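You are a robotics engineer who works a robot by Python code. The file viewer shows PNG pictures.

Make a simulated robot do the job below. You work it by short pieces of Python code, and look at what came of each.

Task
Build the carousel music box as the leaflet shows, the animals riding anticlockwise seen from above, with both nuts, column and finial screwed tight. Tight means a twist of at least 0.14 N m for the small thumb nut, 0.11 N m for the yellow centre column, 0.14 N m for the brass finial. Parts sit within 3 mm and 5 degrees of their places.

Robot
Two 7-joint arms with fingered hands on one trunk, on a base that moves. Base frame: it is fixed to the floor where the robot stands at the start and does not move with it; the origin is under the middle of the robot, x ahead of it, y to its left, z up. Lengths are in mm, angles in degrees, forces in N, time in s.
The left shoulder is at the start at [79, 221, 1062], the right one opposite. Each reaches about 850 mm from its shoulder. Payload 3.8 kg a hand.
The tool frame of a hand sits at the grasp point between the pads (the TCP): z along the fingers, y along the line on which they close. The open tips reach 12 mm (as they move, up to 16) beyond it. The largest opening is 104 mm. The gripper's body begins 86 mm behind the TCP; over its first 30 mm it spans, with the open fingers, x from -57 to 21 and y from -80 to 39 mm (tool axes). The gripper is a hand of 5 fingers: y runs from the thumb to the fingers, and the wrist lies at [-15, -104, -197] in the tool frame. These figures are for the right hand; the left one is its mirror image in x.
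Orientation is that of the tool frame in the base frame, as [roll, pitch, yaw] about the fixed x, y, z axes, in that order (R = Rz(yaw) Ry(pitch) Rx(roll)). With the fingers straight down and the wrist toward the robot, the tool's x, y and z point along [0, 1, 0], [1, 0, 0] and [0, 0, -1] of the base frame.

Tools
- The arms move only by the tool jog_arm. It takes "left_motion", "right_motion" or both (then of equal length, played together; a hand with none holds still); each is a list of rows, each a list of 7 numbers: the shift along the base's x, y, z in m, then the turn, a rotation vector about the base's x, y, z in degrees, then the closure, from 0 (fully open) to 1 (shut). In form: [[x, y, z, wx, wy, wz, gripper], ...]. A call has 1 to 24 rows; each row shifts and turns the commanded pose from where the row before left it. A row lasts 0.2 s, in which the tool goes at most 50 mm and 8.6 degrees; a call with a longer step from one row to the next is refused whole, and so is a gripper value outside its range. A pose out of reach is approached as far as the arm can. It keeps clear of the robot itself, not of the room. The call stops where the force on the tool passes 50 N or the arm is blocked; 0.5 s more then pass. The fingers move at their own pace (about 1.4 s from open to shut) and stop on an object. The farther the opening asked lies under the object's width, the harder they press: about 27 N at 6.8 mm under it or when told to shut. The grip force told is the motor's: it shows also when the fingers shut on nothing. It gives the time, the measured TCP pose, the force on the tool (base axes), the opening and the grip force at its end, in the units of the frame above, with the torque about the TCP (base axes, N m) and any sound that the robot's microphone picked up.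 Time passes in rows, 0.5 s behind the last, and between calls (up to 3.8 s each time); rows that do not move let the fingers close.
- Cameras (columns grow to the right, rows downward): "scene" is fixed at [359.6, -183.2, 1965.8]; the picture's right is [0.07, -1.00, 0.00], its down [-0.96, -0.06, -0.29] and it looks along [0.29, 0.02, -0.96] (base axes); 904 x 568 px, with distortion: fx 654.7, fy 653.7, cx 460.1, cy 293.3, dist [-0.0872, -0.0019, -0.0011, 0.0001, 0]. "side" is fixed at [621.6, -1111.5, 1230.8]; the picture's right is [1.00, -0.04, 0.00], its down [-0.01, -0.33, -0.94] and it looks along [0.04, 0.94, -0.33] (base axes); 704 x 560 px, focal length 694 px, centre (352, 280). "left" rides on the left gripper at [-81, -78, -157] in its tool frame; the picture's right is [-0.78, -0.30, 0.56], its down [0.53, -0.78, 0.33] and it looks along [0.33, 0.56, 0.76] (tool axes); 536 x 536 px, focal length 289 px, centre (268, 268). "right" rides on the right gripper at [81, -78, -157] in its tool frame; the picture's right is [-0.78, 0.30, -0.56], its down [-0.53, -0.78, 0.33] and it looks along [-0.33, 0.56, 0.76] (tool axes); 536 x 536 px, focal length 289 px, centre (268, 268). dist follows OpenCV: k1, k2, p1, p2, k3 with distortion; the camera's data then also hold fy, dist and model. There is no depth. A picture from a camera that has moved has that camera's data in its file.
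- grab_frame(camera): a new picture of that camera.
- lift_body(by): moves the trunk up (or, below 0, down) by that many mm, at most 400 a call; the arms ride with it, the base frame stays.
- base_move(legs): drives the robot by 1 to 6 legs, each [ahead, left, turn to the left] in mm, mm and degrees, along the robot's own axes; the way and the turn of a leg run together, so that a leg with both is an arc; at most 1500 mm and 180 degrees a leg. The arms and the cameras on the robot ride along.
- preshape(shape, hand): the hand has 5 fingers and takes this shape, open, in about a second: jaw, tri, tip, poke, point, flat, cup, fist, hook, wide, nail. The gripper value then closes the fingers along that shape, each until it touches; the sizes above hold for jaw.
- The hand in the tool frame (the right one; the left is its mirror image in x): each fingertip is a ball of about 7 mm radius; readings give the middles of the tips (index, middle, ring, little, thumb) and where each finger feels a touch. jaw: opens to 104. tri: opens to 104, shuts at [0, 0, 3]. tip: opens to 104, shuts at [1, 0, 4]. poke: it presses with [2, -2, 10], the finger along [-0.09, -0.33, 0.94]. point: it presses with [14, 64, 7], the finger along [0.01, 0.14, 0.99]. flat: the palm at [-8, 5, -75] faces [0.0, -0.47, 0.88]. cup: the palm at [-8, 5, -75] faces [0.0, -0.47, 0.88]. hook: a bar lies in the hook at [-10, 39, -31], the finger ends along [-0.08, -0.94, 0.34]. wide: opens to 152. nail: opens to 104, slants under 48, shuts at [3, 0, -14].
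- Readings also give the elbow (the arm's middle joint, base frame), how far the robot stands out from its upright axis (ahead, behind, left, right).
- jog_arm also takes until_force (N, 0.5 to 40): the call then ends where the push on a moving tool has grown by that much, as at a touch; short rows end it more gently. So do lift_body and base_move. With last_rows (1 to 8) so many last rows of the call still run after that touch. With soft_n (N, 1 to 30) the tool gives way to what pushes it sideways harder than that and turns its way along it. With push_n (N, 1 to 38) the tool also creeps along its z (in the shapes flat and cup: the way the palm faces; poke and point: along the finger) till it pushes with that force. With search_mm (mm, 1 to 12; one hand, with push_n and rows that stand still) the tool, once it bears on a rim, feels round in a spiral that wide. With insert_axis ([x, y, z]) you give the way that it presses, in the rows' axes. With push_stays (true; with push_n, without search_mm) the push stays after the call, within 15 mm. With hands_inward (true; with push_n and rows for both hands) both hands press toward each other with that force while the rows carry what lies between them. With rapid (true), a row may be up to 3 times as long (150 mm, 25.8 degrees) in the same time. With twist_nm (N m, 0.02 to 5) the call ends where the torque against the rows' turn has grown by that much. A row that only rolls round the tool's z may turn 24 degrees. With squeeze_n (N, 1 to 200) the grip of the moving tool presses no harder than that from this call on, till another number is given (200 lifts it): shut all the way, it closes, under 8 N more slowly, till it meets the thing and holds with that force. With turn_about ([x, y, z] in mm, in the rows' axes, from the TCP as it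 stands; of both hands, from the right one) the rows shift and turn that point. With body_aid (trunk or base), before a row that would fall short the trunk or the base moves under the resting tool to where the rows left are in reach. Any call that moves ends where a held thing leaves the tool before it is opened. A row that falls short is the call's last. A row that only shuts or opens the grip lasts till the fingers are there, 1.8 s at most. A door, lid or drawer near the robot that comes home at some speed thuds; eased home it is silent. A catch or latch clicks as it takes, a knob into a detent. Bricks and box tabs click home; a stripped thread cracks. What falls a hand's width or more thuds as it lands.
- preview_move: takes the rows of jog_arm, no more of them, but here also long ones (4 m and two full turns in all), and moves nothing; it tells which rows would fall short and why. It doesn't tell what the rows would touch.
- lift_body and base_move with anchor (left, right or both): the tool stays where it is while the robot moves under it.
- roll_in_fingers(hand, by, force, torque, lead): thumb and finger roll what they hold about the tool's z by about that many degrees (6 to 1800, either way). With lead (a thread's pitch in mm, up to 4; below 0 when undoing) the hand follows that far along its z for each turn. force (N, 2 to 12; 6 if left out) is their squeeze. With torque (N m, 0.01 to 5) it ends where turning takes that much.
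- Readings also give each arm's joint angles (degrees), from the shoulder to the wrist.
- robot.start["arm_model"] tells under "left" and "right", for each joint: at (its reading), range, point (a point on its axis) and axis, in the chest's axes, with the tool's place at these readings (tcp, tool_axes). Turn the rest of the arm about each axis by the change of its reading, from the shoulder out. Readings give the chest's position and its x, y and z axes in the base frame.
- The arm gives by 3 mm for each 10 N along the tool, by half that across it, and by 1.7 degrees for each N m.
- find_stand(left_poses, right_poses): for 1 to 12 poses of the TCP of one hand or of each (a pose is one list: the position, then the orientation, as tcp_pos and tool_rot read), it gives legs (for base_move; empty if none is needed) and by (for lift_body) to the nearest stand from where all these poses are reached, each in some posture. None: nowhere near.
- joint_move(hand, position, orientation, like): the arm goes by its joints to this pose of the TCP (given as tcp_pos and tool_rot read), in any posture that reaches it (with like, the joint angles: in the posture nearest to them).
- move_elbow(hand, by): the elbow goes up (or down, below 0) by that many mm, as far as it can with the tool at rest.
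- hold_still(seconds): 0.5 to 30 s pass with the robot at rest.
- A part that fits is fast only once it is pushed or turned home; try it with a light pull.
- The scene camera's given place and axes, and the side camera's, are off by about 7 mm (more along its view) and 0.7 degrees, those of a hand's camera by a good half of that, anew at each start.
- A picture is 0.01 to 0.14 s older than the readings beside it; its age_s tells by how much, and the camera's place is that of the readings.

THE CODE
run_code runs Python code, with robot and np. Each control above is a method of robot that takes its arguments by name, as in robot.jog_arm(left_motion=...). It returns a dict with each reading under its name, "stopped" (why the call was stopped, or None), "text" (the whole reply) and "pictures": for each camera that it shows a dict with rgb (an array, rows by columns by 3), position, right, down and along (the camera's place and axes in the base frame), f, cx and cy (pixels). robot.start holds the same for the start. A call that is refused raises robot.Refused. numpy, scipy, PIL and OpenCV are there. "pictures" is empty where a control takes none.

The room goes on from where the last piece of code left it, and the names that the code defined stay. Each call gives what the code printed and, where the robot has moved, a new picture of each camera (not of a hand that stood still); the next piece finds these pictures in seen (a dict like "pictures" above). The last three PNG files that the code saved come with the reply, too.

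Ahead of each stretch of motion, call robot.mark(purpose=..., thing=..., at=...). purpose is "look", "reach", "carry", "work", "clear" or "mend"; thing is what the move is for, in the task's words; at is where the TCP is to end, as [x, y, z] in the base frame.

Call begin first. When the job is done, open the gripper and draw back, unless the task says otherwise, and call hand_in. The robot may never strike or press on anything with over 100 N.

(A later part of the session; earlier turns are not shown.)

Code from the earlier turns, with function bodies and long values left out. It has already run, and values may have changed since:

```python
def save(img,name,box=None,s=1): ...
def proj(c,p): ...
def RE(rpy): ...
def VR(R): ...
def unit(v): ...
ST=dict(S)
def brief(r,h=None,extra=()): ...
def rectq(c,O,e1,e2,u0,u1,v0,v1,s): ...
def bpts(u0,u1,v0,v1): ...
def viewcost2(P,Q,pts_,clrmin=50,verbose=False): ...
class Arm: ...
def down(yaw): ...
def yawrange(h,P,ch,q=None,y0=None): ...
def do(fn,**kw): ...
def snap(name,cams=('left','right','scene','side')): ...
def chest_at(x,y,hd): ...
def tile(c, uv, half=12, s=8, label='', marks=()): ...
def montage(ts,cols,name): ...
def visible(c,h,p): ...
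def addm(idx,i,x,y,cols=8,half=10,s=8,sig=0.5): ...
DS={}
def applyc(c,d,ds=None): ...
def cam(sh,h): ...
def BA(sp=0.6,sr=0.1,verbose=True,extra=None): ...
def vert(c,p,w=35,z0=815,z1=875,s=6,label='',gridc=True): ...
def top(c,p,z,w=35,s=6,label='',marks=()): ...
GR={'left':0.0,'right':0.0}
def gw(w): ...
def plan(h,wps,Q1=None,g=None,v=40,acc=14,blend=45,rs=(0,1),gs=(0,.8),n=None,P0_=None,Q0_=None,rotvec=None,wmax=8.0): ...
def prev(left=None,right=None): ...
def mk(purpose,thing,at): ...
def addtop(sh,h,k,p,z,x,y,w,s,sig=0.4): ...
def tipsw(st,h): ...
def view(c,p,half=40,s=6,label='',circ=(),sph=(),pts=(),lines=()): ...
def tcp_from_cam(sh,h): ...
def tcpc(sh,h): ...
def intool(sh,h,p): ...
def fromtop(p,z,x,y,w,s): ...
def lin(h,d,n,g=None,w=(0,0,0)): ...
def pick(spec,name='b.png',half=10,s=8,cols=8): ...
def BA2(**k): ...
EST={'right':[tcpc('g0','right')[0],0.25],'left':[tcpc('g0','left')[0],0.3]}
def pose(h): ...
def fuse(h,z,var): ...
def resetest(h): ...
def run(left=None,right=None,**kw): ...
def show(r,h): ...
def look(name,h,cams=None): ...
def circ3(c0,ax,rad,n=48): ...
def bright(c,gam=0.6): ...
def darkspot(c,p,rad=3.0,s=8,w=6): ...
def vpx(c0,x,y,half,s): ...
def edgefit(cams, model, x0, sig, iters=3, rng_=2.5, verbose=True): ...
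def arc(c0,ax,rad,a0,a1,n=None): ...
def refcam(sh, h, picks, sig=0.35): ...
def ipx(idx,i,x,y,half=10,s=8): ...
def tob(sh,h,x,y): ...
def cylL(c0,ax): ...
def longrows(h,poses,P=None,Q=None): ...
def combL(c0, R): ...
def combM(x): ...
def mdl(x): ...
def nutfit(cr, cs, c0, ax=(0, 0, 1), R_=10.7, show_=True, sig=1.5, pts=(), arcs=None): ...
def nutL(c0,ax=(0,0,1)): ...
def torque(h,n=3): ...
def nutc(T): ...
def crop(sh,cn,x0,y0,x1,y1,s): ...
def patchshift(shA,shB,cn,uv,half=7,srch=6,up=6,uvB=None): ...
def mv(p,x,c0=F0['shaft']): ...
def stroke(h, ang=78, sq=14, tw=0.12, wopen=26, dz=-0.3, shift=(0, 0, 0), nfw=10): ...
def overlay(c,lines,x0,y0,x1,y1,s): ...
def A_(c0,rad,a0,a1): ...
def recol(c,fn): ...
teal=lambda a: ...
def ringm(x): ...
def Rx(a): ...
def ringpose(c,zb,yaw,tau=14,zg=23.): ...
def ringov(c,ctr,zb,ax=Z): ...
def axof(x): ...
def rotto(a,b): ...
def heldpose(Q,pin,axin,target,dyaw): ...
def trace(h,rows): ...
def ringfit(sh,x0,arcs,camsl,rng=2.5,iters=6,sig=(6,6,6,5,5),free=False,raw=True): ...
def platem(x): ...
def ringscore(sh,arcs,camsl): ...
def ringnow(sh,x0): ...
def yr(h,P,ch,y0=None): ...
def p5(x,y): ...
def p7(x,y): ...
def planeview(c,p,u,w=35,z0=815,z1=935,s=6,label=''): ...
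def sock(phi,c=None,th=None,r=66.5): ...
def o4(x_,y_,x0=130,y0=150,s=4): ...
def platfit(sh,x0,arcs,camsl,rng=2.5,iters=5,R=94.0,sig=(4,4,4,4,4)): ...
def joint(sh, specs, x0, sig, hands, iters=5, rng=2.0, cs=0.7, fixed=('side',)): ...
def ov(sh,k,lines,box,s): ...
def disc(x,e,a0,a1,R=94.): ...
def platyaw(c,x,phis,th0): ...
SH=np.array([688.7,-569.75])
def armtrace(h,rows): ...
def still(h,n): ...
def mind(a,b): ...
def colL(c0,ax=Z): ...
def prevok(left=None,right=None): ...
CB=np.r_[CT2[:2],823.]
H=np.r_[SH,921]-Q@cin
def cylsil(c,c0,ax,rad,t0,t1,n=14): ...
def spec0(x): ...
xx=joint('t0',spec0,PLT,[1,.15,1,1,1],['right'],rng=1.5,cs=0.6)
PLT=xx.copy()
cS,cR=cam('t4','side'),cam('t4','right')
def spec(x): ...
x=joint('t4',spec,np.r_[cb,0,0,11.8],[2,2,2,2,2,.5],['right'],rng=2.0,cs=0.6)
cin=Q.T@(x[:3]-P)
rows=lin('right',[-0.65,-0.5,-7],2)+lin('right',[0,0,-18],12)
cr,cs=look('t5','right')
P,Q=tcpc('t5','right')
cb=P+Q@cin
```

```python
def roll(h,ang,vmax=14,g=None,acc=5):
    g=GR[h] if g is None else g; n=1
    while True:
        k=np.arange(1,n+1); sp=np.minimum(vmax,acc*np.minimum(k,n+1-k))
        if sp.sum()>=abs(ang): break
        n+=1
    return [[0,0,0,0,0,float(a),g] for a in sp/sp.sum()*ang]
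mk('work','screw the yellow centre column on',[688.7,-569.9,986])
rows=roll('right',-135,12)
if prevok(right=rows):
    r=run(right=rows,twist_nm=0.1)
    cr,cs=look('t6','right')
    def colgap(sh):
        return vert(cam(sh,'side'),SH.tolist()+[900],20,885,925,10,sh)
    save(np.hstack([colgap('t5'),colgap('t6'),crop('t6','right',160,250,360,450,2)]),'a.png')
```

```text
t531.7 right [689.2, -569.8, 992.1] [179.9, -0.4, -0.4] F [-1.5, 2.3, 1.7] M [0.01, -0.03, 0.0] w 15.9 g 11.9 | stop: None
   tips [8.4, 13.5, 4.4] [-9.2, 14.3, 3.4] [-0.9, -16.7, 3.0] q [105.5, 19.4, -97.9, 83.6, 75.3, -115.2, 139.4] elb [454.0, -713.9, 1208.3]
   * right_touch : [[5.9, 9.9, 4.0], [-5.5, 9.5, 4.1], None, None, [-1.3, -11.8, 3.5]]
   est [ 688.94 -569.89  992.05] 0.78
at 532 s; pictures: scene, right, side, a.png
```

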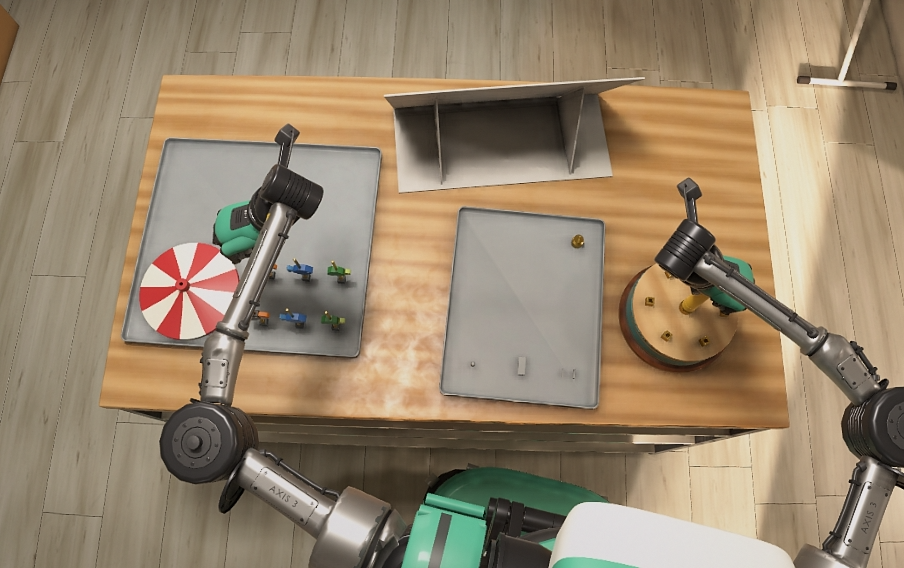

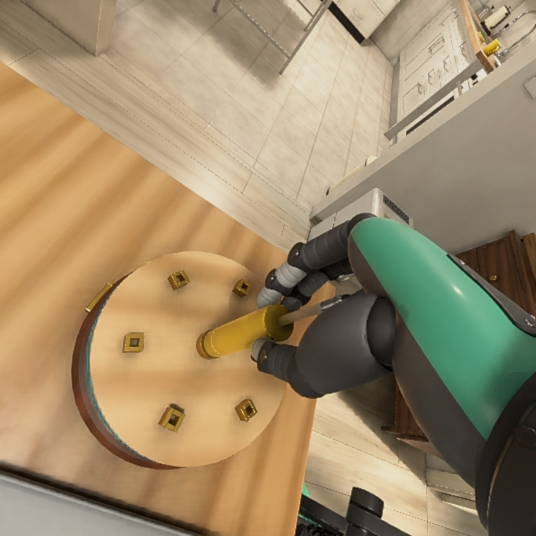

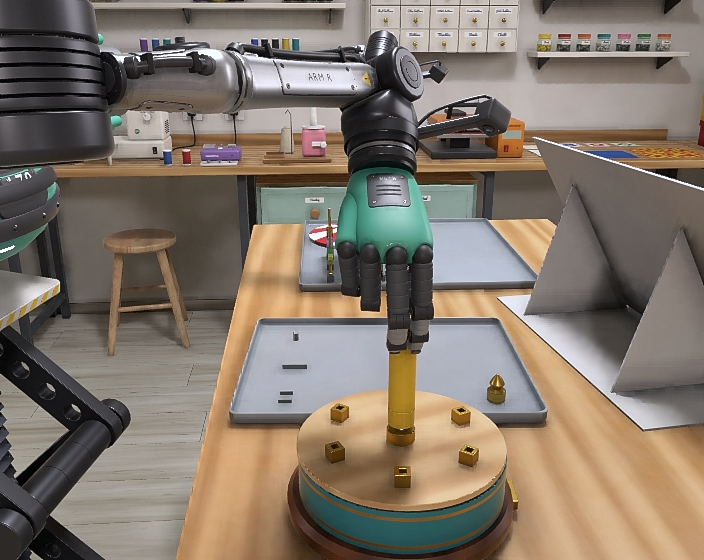

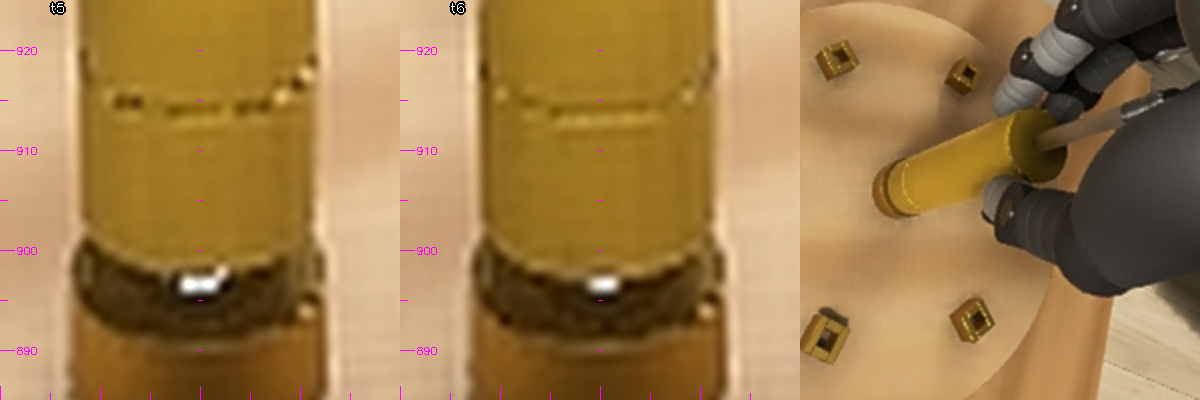

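```python
def yawof(h): 
    Q=RE(ST[h+'_tool_rot']); return np.degrees(np.arctan2(Q[1,0],Q[0,0]))
def wstroke(h,yto,yend,ctr,ztcp,wopen=29,sq=11,tw=0.09,vback=18,vfw=13,vert_=True):
    wo=gw(wopen); y0=yawof(h); back=(yto-y0)%360
    P,Q=pose(h); d=np.r_[ctr,ztcp]-P; d=np.clip(d,-1.5,1.5); w=VR(down(y0)@Q.T)*[1,1,0]
    rows=[[0,0,0,0,0,0,wo]]+lin(h,d,1,g=wo,w=w+[0,0,4])+roll(h,back-4,vback,g=wo,acc=7)+[[0,0,0,0,0,0,1.0]]*2
    r=run(**{h:rows},squeeze_n=sq)
    if r['stopped']: return r
    return run(**{h:roll(h,yend-yto,vfw)},twist_nm=tw)
def colz(sh,ref='t5'):
    c=cam(sh,'side'); d,q=patchshift(ref,sh,'side',proj(c,[SH[0],SH[1]-12,912]),half=9,srch=8); return d,round(float(q),2)
print(prevok(right=roll('right',210,18)))
r=wstroke('right',210,10,SH,991.0)
cr,cs=look('t7','right')
save(np.hstack([colgap('t6'),colgap('t7'),crop('t7','right',160,250,360,450,2)]),'a.png')
```

```text
True
t537.4 right [688.1, -569.9, 990.4] [-179.8, 0.2, -149.6] F [-0.8, 1.3, -0.6] M [0.01, 0.04, 0.04] w 18.8 g 7.5 | stop: None
   tips [8.9, 13.1, 3.6] [-7.8, 13.7, 3.3] [-0.5, -18.9, 3.4] q [97.2, 27.5, -87.1, 59.9, 125.4, -97.0, -94.9] elb [437.0, -747.3, 1172.6]
   * right_mean force : [-0.21, 0.68, 0.16]
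   * right_touch : [[5.0, 9.3, 3.9], [-6.4, 9.7, 3.9], None, None, [-1.0, -13.6, 2.6]]
   est [ 688.18 -569.88  990.48] 0.84
t541.5 right [689.9, -570.4, 989.9] [-179.6, 0.4, 10.2] F [2.0, -0.6, 0.6] M [-0.02, 0.02, 0.04] w 15.9 g 11.3 | stop: None
   tips [8.9, 13.1, 3.6] [-9.5, 13.7, 4.0] [-0.4, -18.0, 3.3] q [113.9, 20.5, -108.4, 88.8, 80.4, -104.4, 133.0] elb [445.2, -715.4, 1247.5]
   * right_touch : [[7.0, 8.7, 3.7], [-7.0, 8.6, 3.7], None, None, [-1.3, -13.2, 2.7]]
   est [ 689.67 -570.33  989.98] 0.83
at 541 s; pictures: scene, right, side, a.png
```

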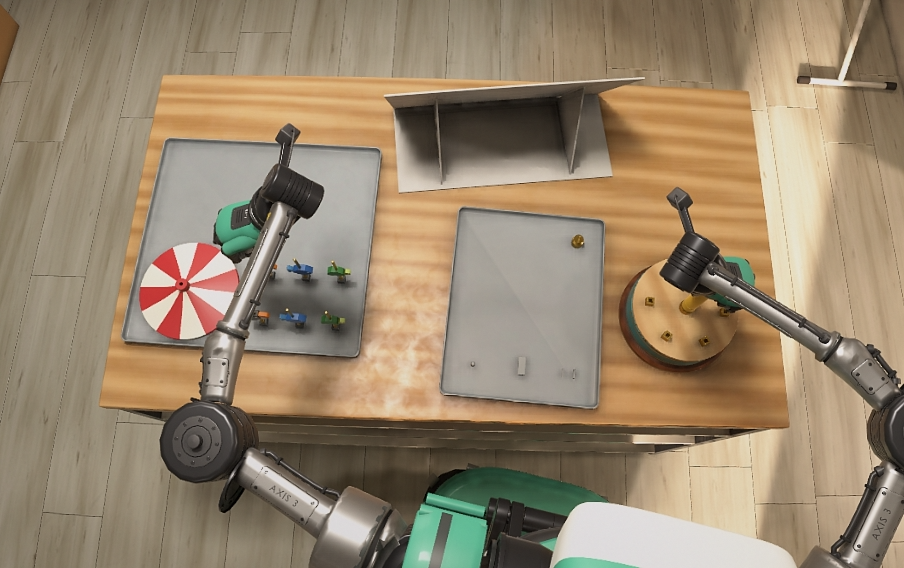

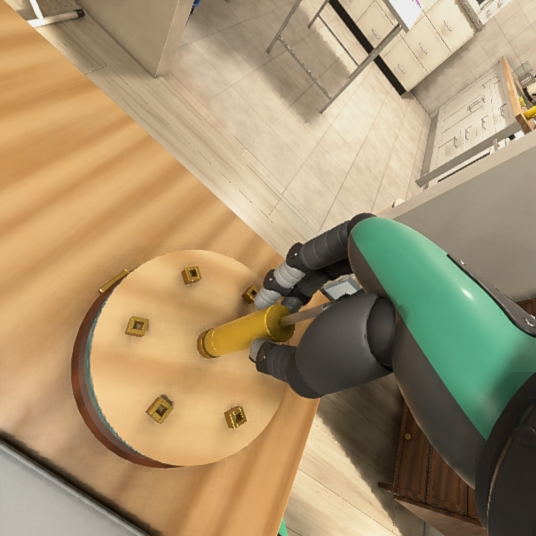

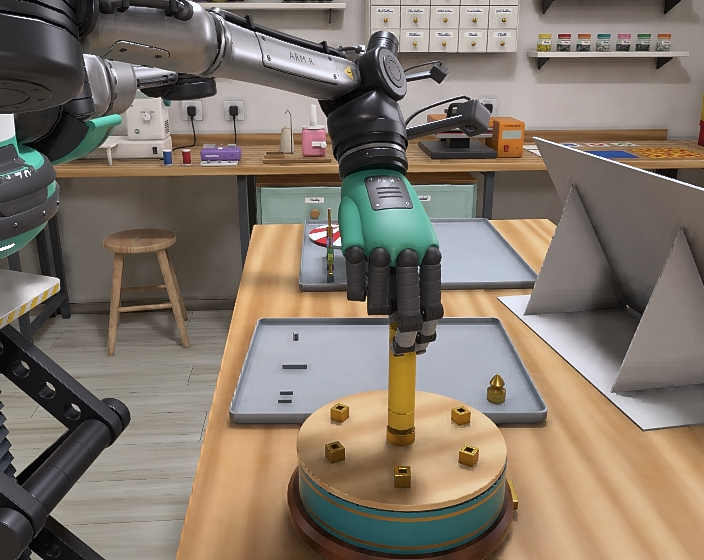

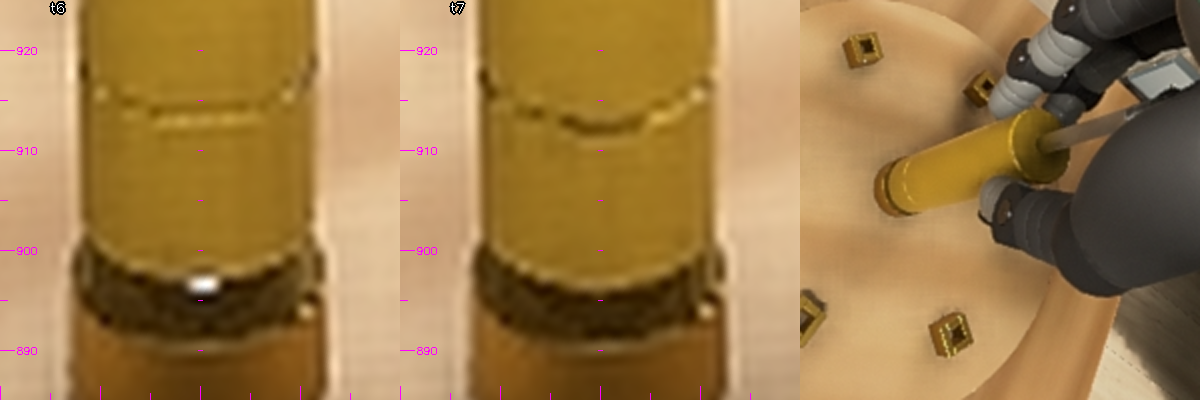

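```python
zt=989.2
for i in range(3):
    r=wstroke('right',210,10,SH,zt); zt-=1.0
    look('t8','right'); print('sunk',colz('t8'))
    if r['stopped'] or np.linalg.norm(r['right_ft_force'][:2])>4.5: break
save(np.hstack([colgap('t7'),colgap('t8'),crop('t8','right',160,250,360,450,2)]),'a.png')
```

```text
t547.0 right [687.9, -569.6, 989.0] [180.0, -0.3, -149.6] F [-0.6, -0.3, -0.8] M [0.03, 0.0, 0.03] w 16.0 g 7.3 | stop: None
   tips [8.8, 12.4, 3.9] [-9.5, 13.7, 4.0] [-0.1, -18.8, 3.2] q [100.5, 27.4, -92.7, 59.7, 130.0, -95.7, -96.0] elb [438.9, -746.3, 1179.9]
   * right_mean force : [-0.67, 0.07, 0.23]
   * right_touch : [[5.8, 8.0, 3.6], [-5.7, 9.3, 3.8], None, None, [-0.8, -13.6, 2.1]]
   est [ 688.01 -569.62  989.03] 0.83
t551.0 right [691.0, -569.5, 989.4] [180.0, -0.5, 10.6] F [5.2, -0.4, -0.5] M [0.0, -0.02, 0.03] w 15.1 g 10.7 | stop: None
   tips [9.6, 12.8, 4.7] [-9.4, 13.9, 4.0] [0.7, -16.2, 3.3] q [115.7, 20.4, -110.3, 90.1, 81.3, -102.8, 134.1] elb [445.2, -715.8, 1253.5]
   * right_touch : [[5.8, 9.3, 4.2], [-6.4, 9.6, 4.6], None, None, [-0.2, -11.9, 3.1]]
   est [ 690.61 -569.52  989.35] 0.83
sunk (array([0., 2.]), 0.44)
at 551 s; pictures: scene, side, a.png
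```

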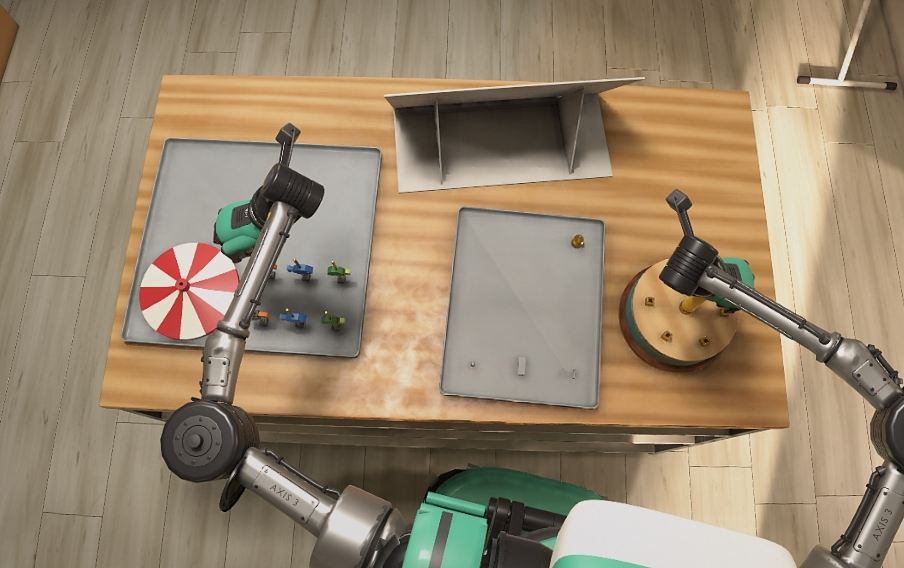

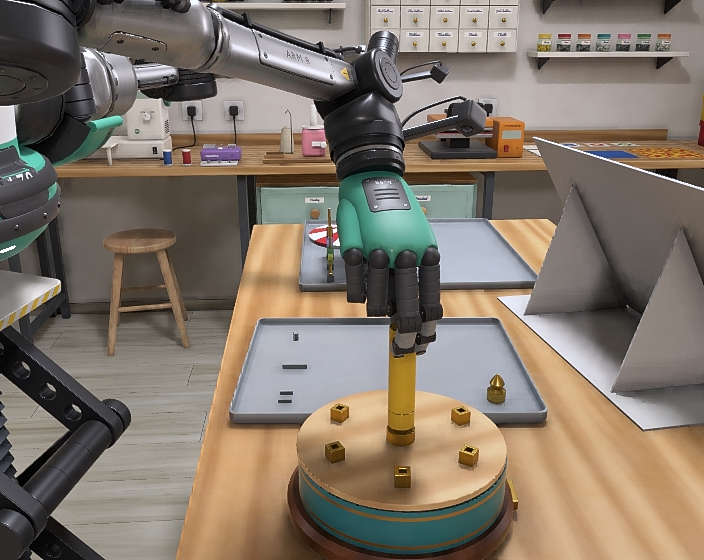

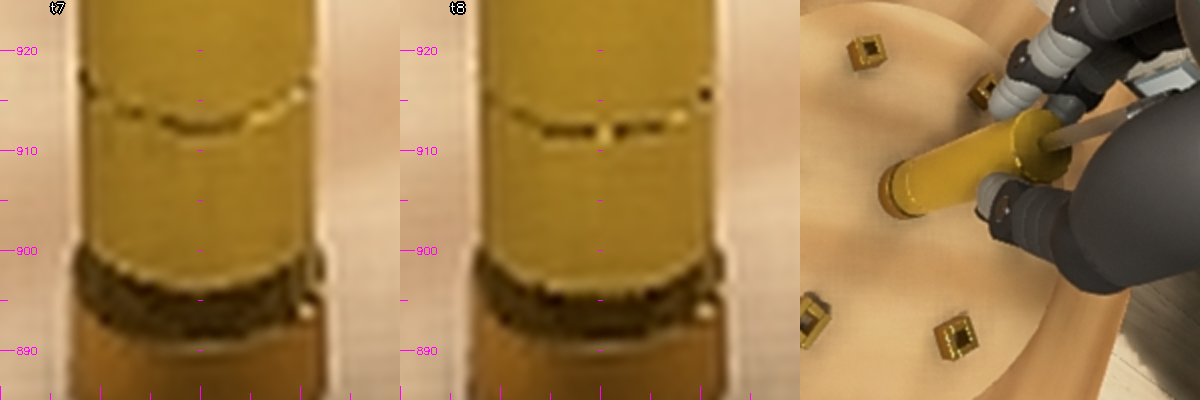

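```python
def wstroke(h,yto,yend,d,wopen=29,sq=11,tw=0.09,vback=18,vfw=13):
    wo=gw(wopen); y0=yawof(h); back=(yto-y0)%360
    rows=[[0,0,0,0,0,0,wo]]+lin(h,d,1,g=wo,w=[0,0,4])+roll(h,back-4,vback,g=wo,acc=7)+[[0,0,0,0,0,0,1.0]]*2
    r=do('jog_arm',**{h+'_motion':rows},squeeze_n=sq); GR[h]=1.0; f0=r.get(h+'_mean force',r[h+'_ft_force'])
    if r['stopped']: show(r,h); return r,None
    r=do('jog_arm',**{h+'_motion':roll(h,yend-yto,vfw)},twist_nm=tw); resetest(h)
    print(r['time'],'closed F',f0,'end F',r[h+'_ft_force'],'M',r[h+'_moment'],r[h+'_tcp_pos'],r[h+'_tool_rot'],r['stopped'])
    return r,np.array(r[h+'_ft_force'])-np.array(f0)
d=np.array([0.7,0,-0.6])
for i in range(4):
    r,df=wstroke('right',210,10,d)
    look('t8','right'); print('   sunk',colz('t8'))
    if r['stopped'] or np.linalg.norm(r['right_ft_force'][:2])>6: break
    d=np.r_[np.clip(df[:2]*0.11,-0.6,0.6),-0.7]
save(np.hstack([colgap('t7'),colgap('t8'),crop('t8','right',160,250,360,450,2)]),'a.png')
```

```text
561.4 closed F [-0.02, -0.19, 0.0] end F [2.2, -1.5, -0.8] M [-0.02, -0.02, -0.01] [688.9, -569.7, 988.5] [179.9, 0.0, 9.4] None
   sunk (array([0.33, 2.33]), 0.45)
571.3 closed F [0.3, -0.94, -0.08] end F [2.0, -0.6, -0.3] M [-0.03, -0.03, 0.07] [689.1, -569.3, 987.9] [179.8, -0.1, 10.2] None
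   sunk (array([2.5, 2. ]), 0.46)
581.0 closed F [0.2, -0.44, 0.34] end F [-0.6, -2.1, 0.5] M [0.0, -0.04, 0.01] [688.9, -568.4, 987.6] [179.7, 0.2, 10.3] None
   sunk (array([-0.33,  3.83]), 0.45)
590.6 closed F [-0.53, 0.39, 0.13] end F [2.3, 0.8, -0.3] M [0.01, -0.01, 0.0] [688.1, -570.1, 986.7] [180.0, -0.2, 10.1] None
   sunk (array([1.  , 3.83]), 0.4)
at 591 s; pictures: scene, side, a.png
```

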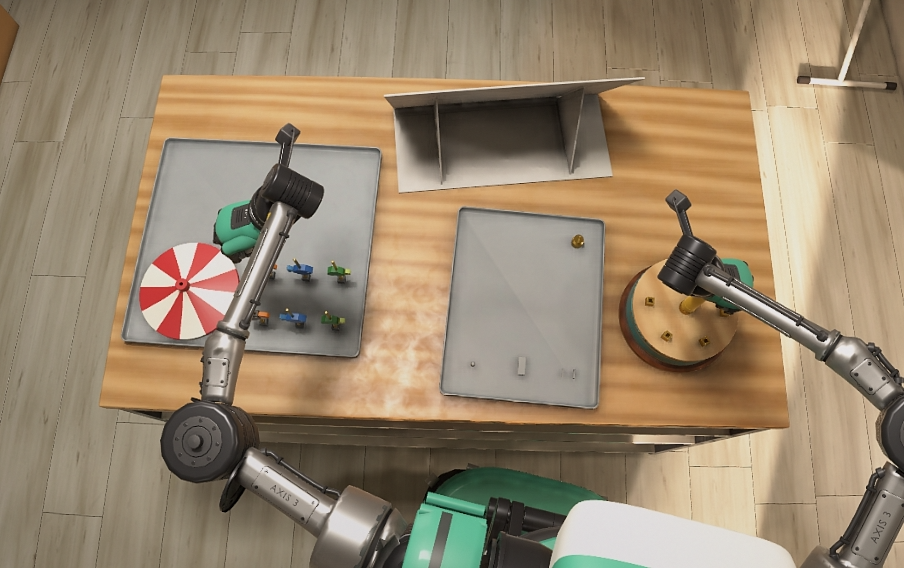

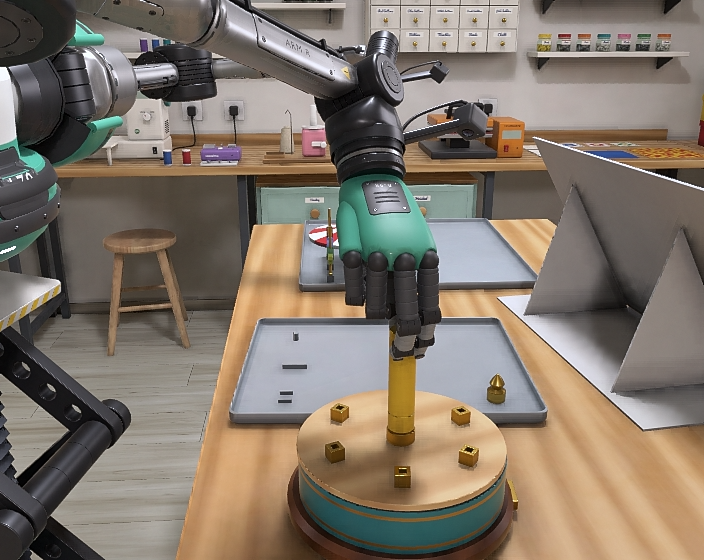

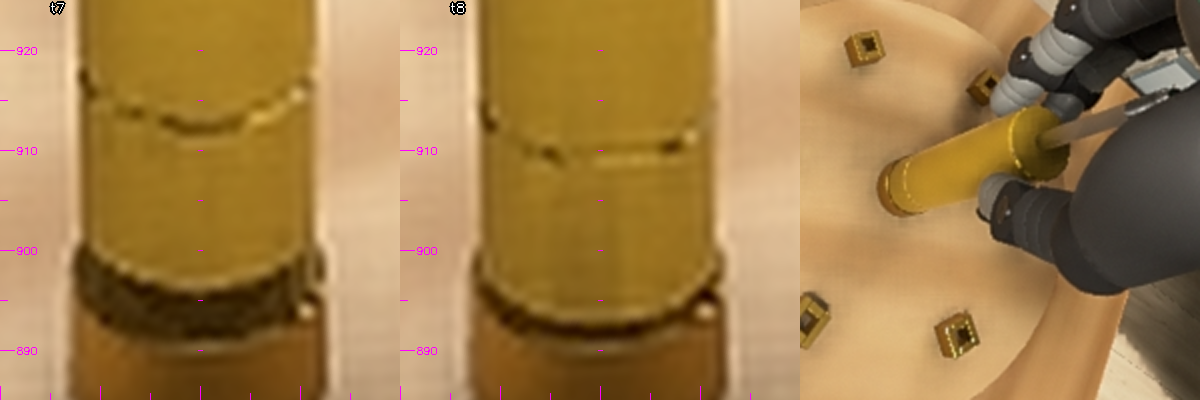

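```python
for i,v in enumerate((11,8,8)):
    r,df=wstroke('right',210,10,d,vfw=v if v>8 else 9,tw=0.08,sq=11)
    if r['stopped'] or np.linalg.norm(r['right_ft_force'][:2])>6: break
    d=np.r_[np.clip(df[:2]*0.11,-0.6,0.6),-0.6]
torque('right',1); look('t9','right')
save(np.hstack([colgap('t8'),colgap('t9'),crop('t9','right',160,250,360,450,2)]),'a.png')
print(platyaw(cam('t9','side'),PLT,[30,150,210,270,330],-5))
```

```text
599.4 closed F [-0.7, 0.55, 0.28] end F [0.2, 0.0, 0.7] M [0.02, 0.01, 0.12] [690.7, -568.9, 985.4] [179.6, -0.1, 84.4] stopped in row 14 (right hand): the torque grew by the amount asked; the commanded pose is now the measured one
Mz [0.12, 0.1] 0.11
[[-4.4 66.7]
 [-4.9 66.5]
 [-5.  66.3]
 [-4.8 66.5]
 [-4.3 66.1]]
at 600 s; pictures: scene, right, side, a.png
```

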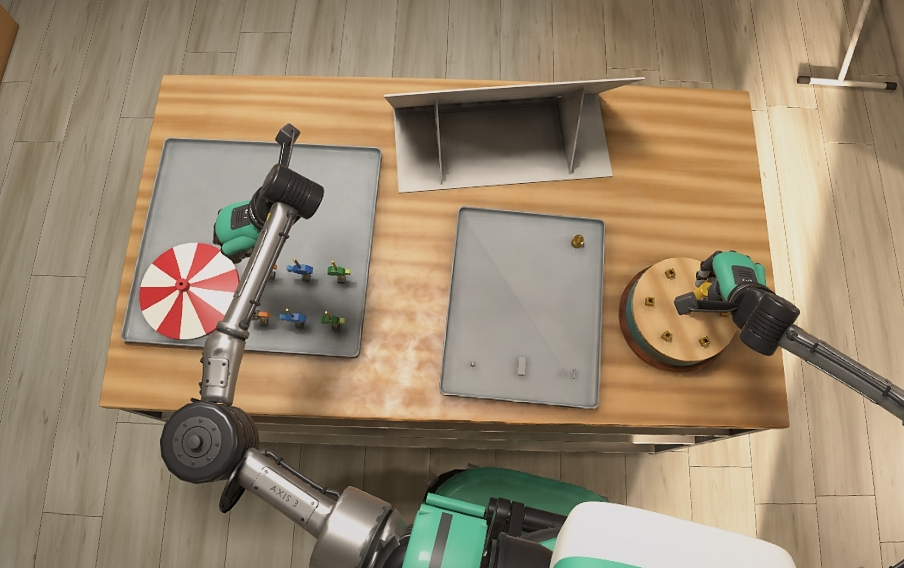

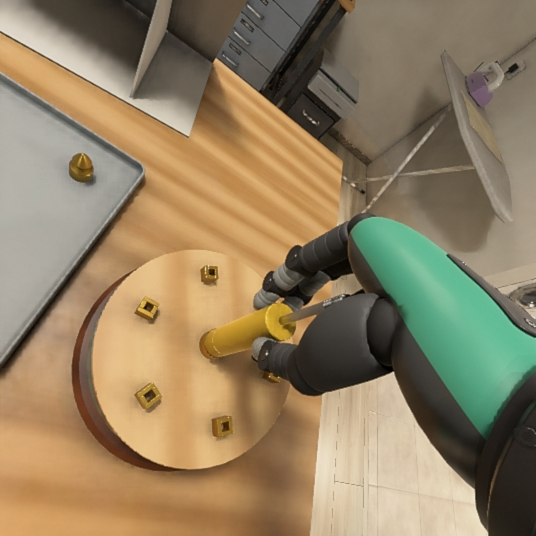

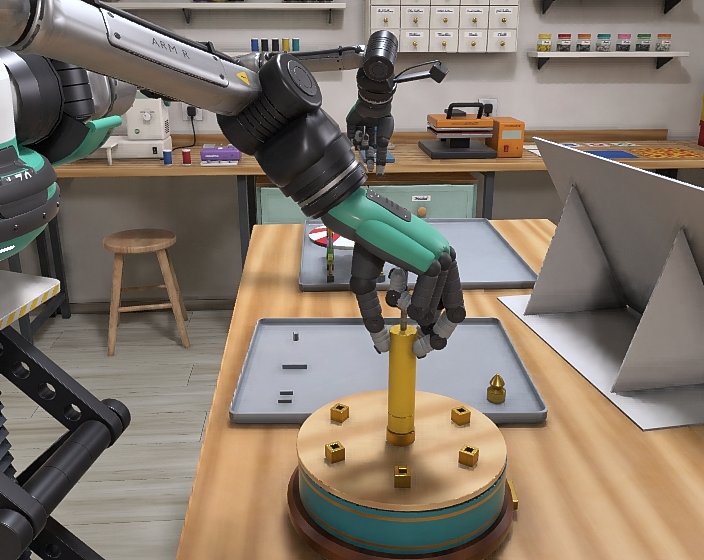

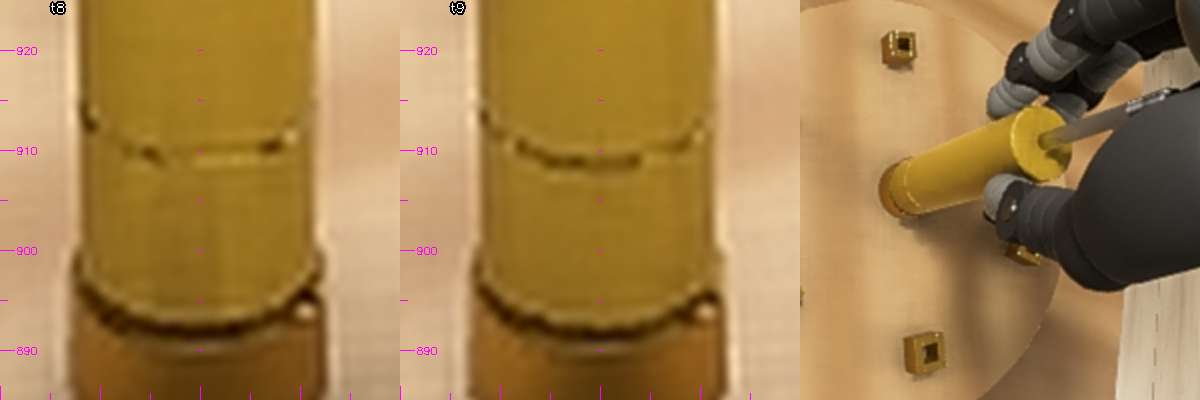

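```python
mk('work','tighten the yellow centre column',pose('right')[0])
r=run(right=lin('right',[0,0,0],1)+lin('right',[0,0,0],14,w=[0,0,-28]),twist_nm=0.07,squeeze_n=15)
torque('right',2); print(ST['right_mean force']); look('ta','right')
print(platyaw(cam('ta','side'),PLT,[30,150,210,270,330],-5), patchshift('t1','ta','side',(513,495),half=8))
save(np.hstack([colgap('t9'),colgap('ta'),crop('ta','right',160,250,360,450,2)]),'a.png')
```

```text
t601.2 right [690.7, -568.8, 985.1] [179.6, -0.2, 82.4] F [-0.1, -0.7, 1.4] M [-0.01, -0.02, 0.11] w 13.5 g 14.9 | stop: stopped in row 3 (right hand): the torque grew by the amount asked; the commanded pose is now the measured one
   tips [9.2, 13.3, 3.8] [-9.9, 14.4, 3.8] [-0.5, -17.0, 2.7] q [127.9, 40.9, -122.8, 112.6, 69.4, -57.0, 77.0] elb [368.1, -799.6, 1277.9]
   * right_touch : [[6.7, 10.2, 4.4], [-6.9, 9.6, 3.6], None, None, [-1.5, -12.4, 2.4]]
   est [ 690.7 -568.8  985.1] 0.89
Mz [0.11, 0.13, 0.13] 0.123
[-0.34, -0.42, 0.63]
[[-4.3 66.8]
 [-4.9 66.5]
 [-5.  66.3]
 [-4.8 66.5]
 [-4.3 66.1]] (array([0., 0.]), np.float32(0.9938798))
at 602 s; pictures: scene, side, a.png
```

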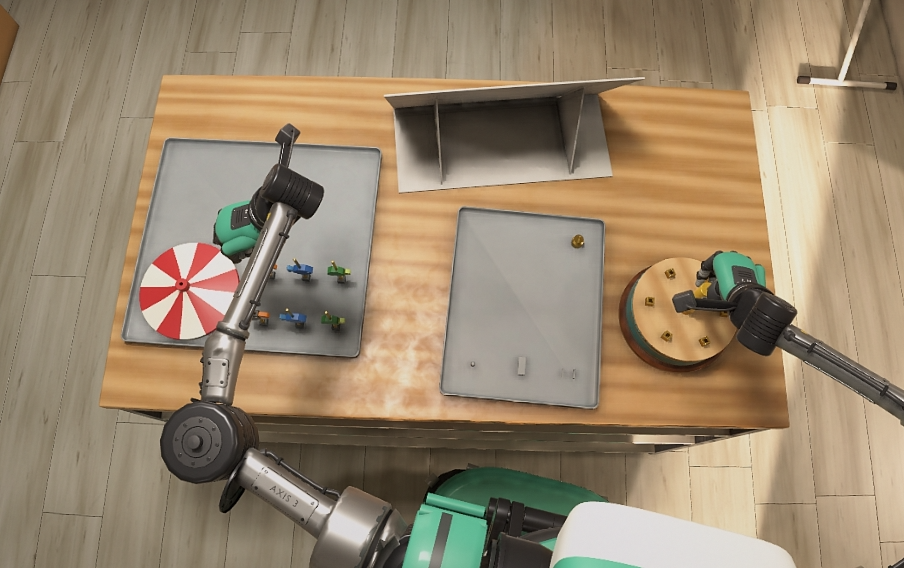

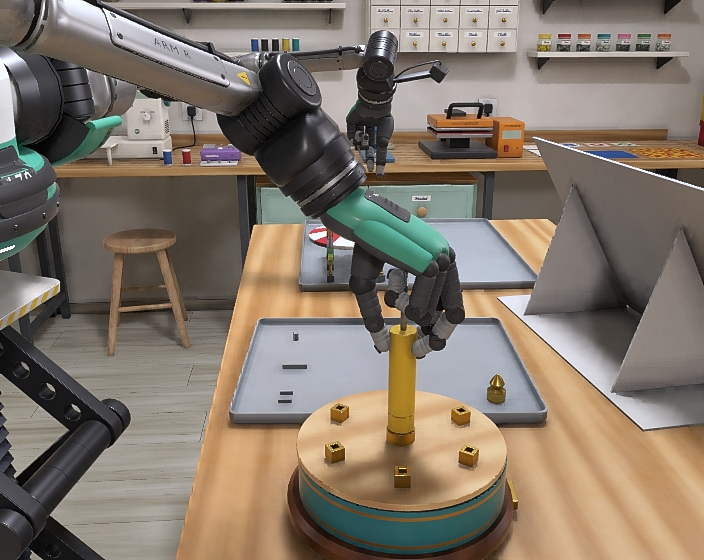

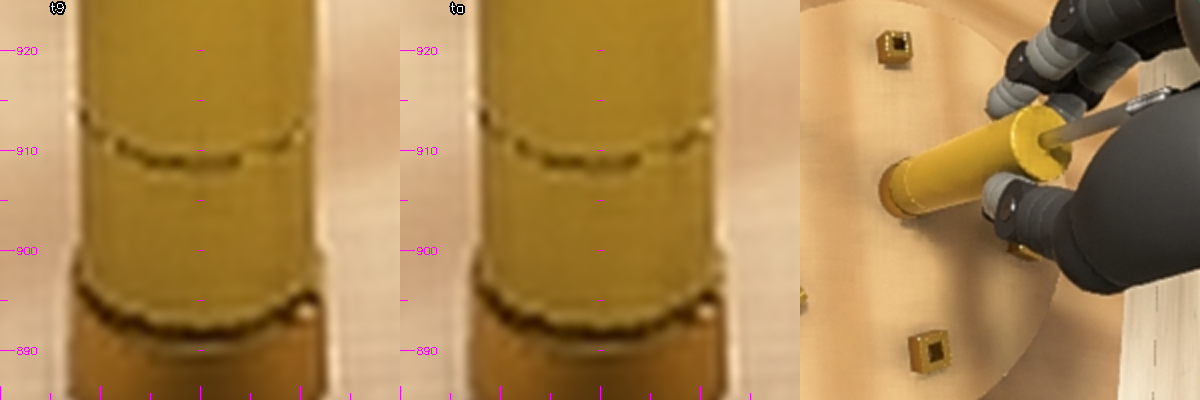

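```python
r=run(right=lin('right',[0,0,0],5,w=[0,0,-10]),twist_nm=0.14)
torque('right',2); print(ST['right_mean force']); look('tb','right')
print(platyaw(cam('tb','side'),PLT,[30,150,210,270,330],-5), patchshift('t1','tb','side',(513,495),half=8))
```

```text
t603.7 right [691.4, -567.2, 985.7] [179.5, -0.3, 72.5] F [2.0, 0.1, -0.5] M [-0.03, -0.02, 0.07] w 13.0 g 14.9 | stop: None
   tips [9.8, 11.0, 4.0] [-9.9, 14.4, 3.8] [8.1, -14.7, 3.2] q [127.4, 37.8, -122.0, 112.0, 68.5, -63.6, 87.9] elb [375.7, -787.9, 1281.7]
   * right_touch : [[6.7, 8.3, 3.7], [-8.0, 10.2, 4.0], None, None, [4.5, -9.5, 3.3]]
   est [ 691.06 -567.97  985.41] 0.64
Mz [0.07, -0.05, -0.03] -0.003
[4.86, 2.04, 0.11]
[[-4.4 66.7]
 [-4.9 66.5]
 [-4.9 66.4]
 [-4.8 66.5]
 [-4.3 66.1]] (array([0., 0.]), np.float32(0.99302375))
at 605 s; pictures: scene, right, side
```

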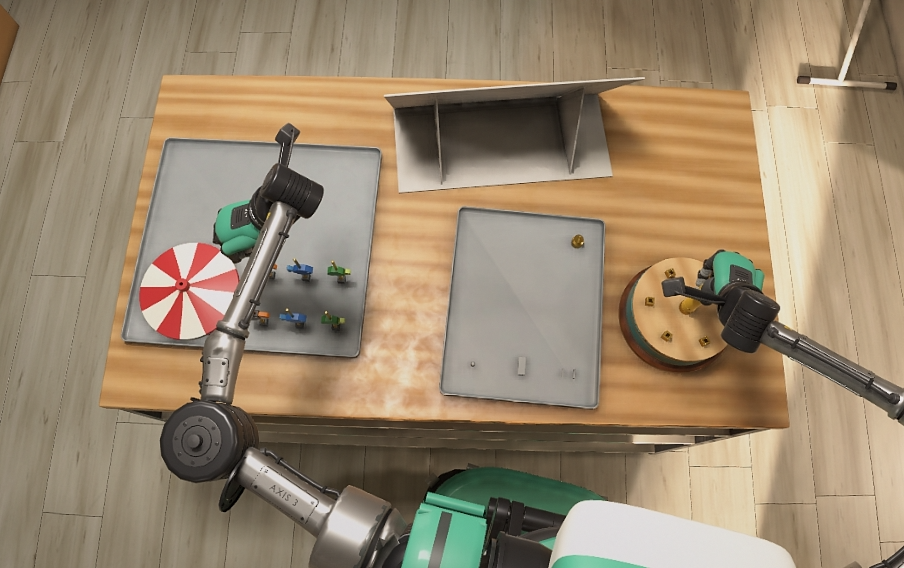

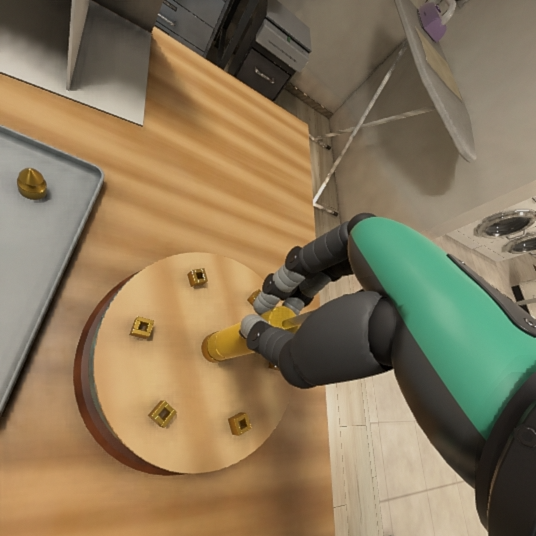

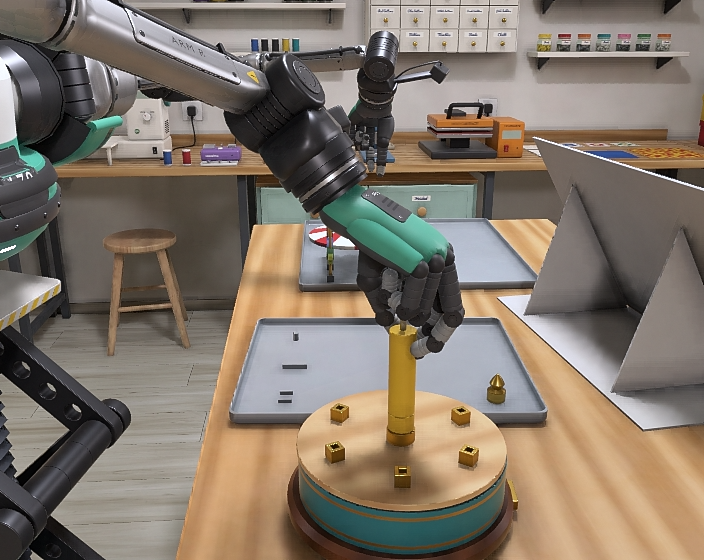

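```python
wo=gw(29)
r=run(right=[[0,0,0,0,0,0,wo]]+lin('right',[0,0,0],2,g=wo,w=[0,0,28]))
cr,cs=look('tc','right')
cR=cam('tc','right')
def specp(x): return [('right',disc(PLT,'t',-20,110)),('right',disc(PLT,'t',-150,-100))]
joint('tc',specp,[0.],[1],['right'],rng=2.5,cs=0.8)
P,Q=tcpc('tc','right'); EST['right']=[P.copy(),0.3]; print(P,intool('tc','right',np.r_[SH,982]))
save(ov('tc','right',specp(0),(60,230,320,490),3),'a.png')
```

```text
t607.5 right [688.7, -568.2, 986.0] [179.6, -0.3, 100.3] F [0.2, 1.0, -0.5] M [-0.04, 0.0, -0.01] w 29.3 g 0.0 | stop: None
   tips [7.5, 21.1, 4.0] [-9.0, 21.5, 3.7] [-0.3, -23.3, 2.7] q [126.1, 46.0, -121.8, 111.3, 75.8, -46.9, 52.7] elb [350.7, -815.9, 1265.7]
   est [ 690.34 -568.09  985.55] 0.54
fit [ 0.   -0.63  0.76 -0.21] +- [1.   0.14 0.1  0.19] med res 0.18481897834111177
[ 689.05 -567.77  985.2 ] [-1.91 -0.71  3.18]
at 607 s; pictures: scene, right, side, a.png
```

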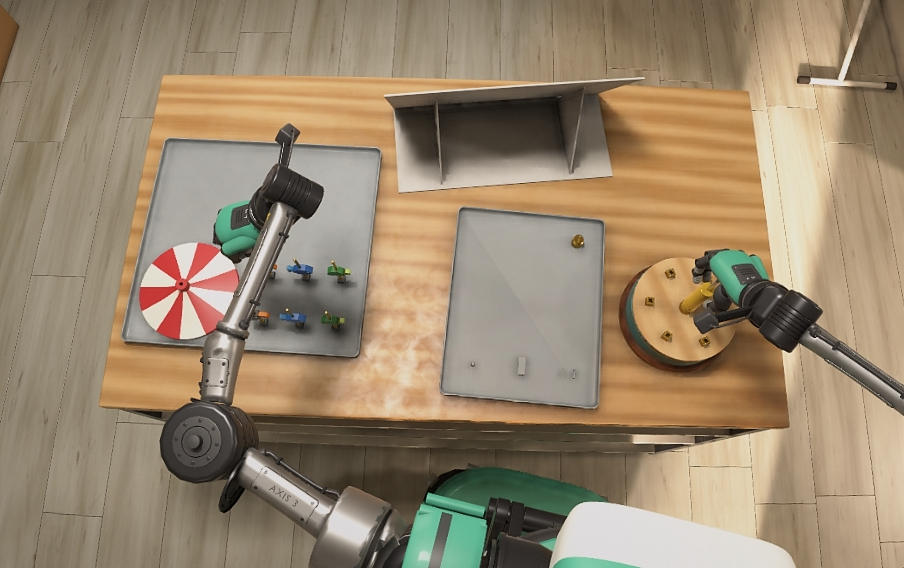

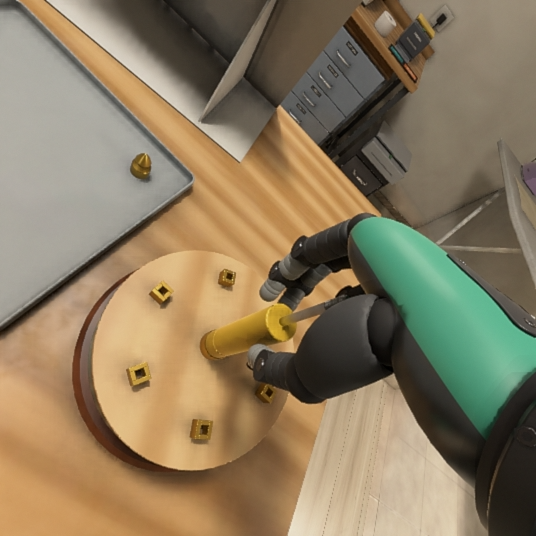

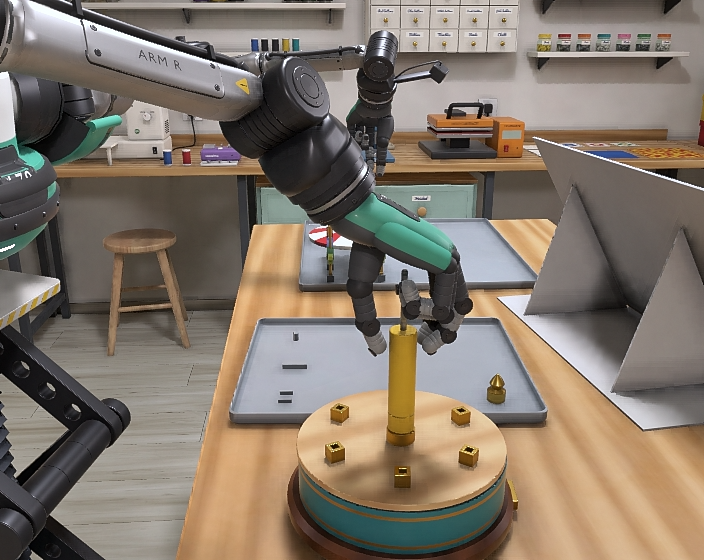

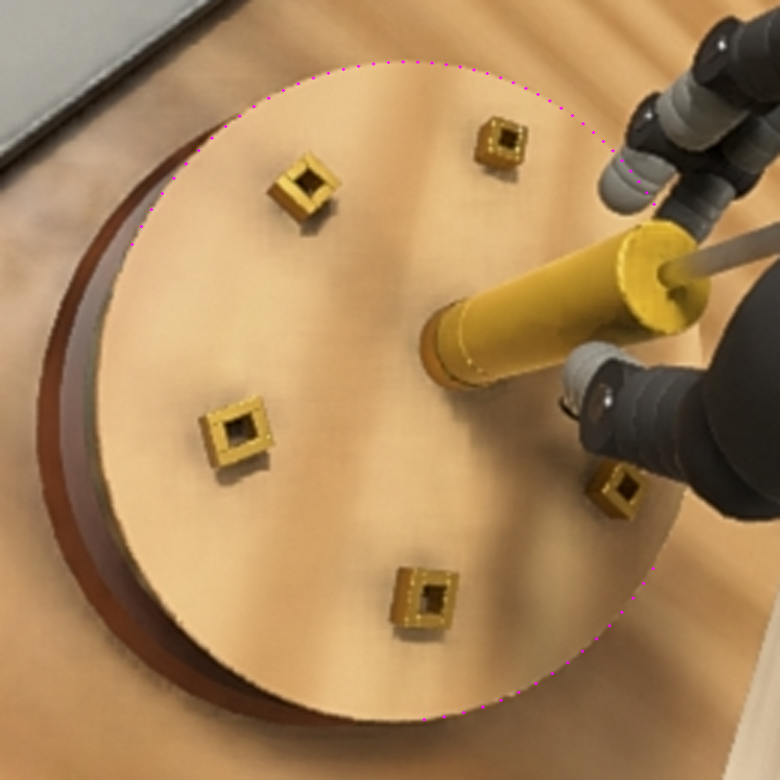

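```python
P,Q=pose('right'); it=intool('tc','right',np.r_[SH,982]); d=Q@np.r_[it[0]-0.4,it[1]-0.3,0]; d[2]=0; print(d)
r=run(right=lin('right',d,1)+[[0,0,0,0,0,0,1.0]]*3,squeeze_n=18); print(r.get('right_mean force'))
r=run(right=lin('right',[0,0,0],7,w=[0,0,-24]),twist_nm=0.24)
torque('right',1); print(ST['right_mean force'],ST['right_fingertips'][4])
```

```text
[-0.58 -2.45  0.  ]
t609.3 right [688.7, -571.5, 985.4] [179.7, -0.3, 100.3] F [-1.3, 1.0, -0.3] M [0.01, 0.0, -0.02] w 17.4 g 15.2 | stop: None
   tips [8.3, 16.5, 4.4] [-8.4, 13.6, 3.2] [-0.3, -15.2, 3.4] q [126.1, 46.4, -121.9, 111.5, 75.7, -46.9, 52.4] elb [348.5, -818.1, 1260.9]
   * right_mean force : [-0.43, -0.03, -0.15]
   * right_touch : [[6.5, 11.7, 4.4], [-5.7, 9.7, 4.0], None, None, [0.1, -10.7, 3.3]]
   est [ 688.53 -570.59  985.26] 0.48
[-0.43, -0.03, -0.15]
t611.2 right [688.8, -571.7, 985.2] [179.6, -0.4, 76.3] F [-0.2, -1.1, -0.3] M [0.06, 0.02, 0.12] w 15.7 g 17.9 | stop: None
   tips [8.3, 15.0, 3.3] [-7.6, 13.1, 3.6] [-4.3, -15.0, 2.3] q [127.8, 39.9, -122.1, 112.8, 68.7, -61.2, 83.2] elb [370.9, -797.3, 1278.5]
   * right_touch : [[7.5, 11.0, 3.1], [-5.8, 9.9, 3.1], None, None, [-1.7, -11.0, 1.4]]
   est [ 688.62 -570.95  985.24] 0.51
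Mz [0.12, 0.12] 0.12
[-1.11, -2.37, -0.05] [-2.1, -15.0, 2.0]
at 612 s; pictures: scene, right, side
```

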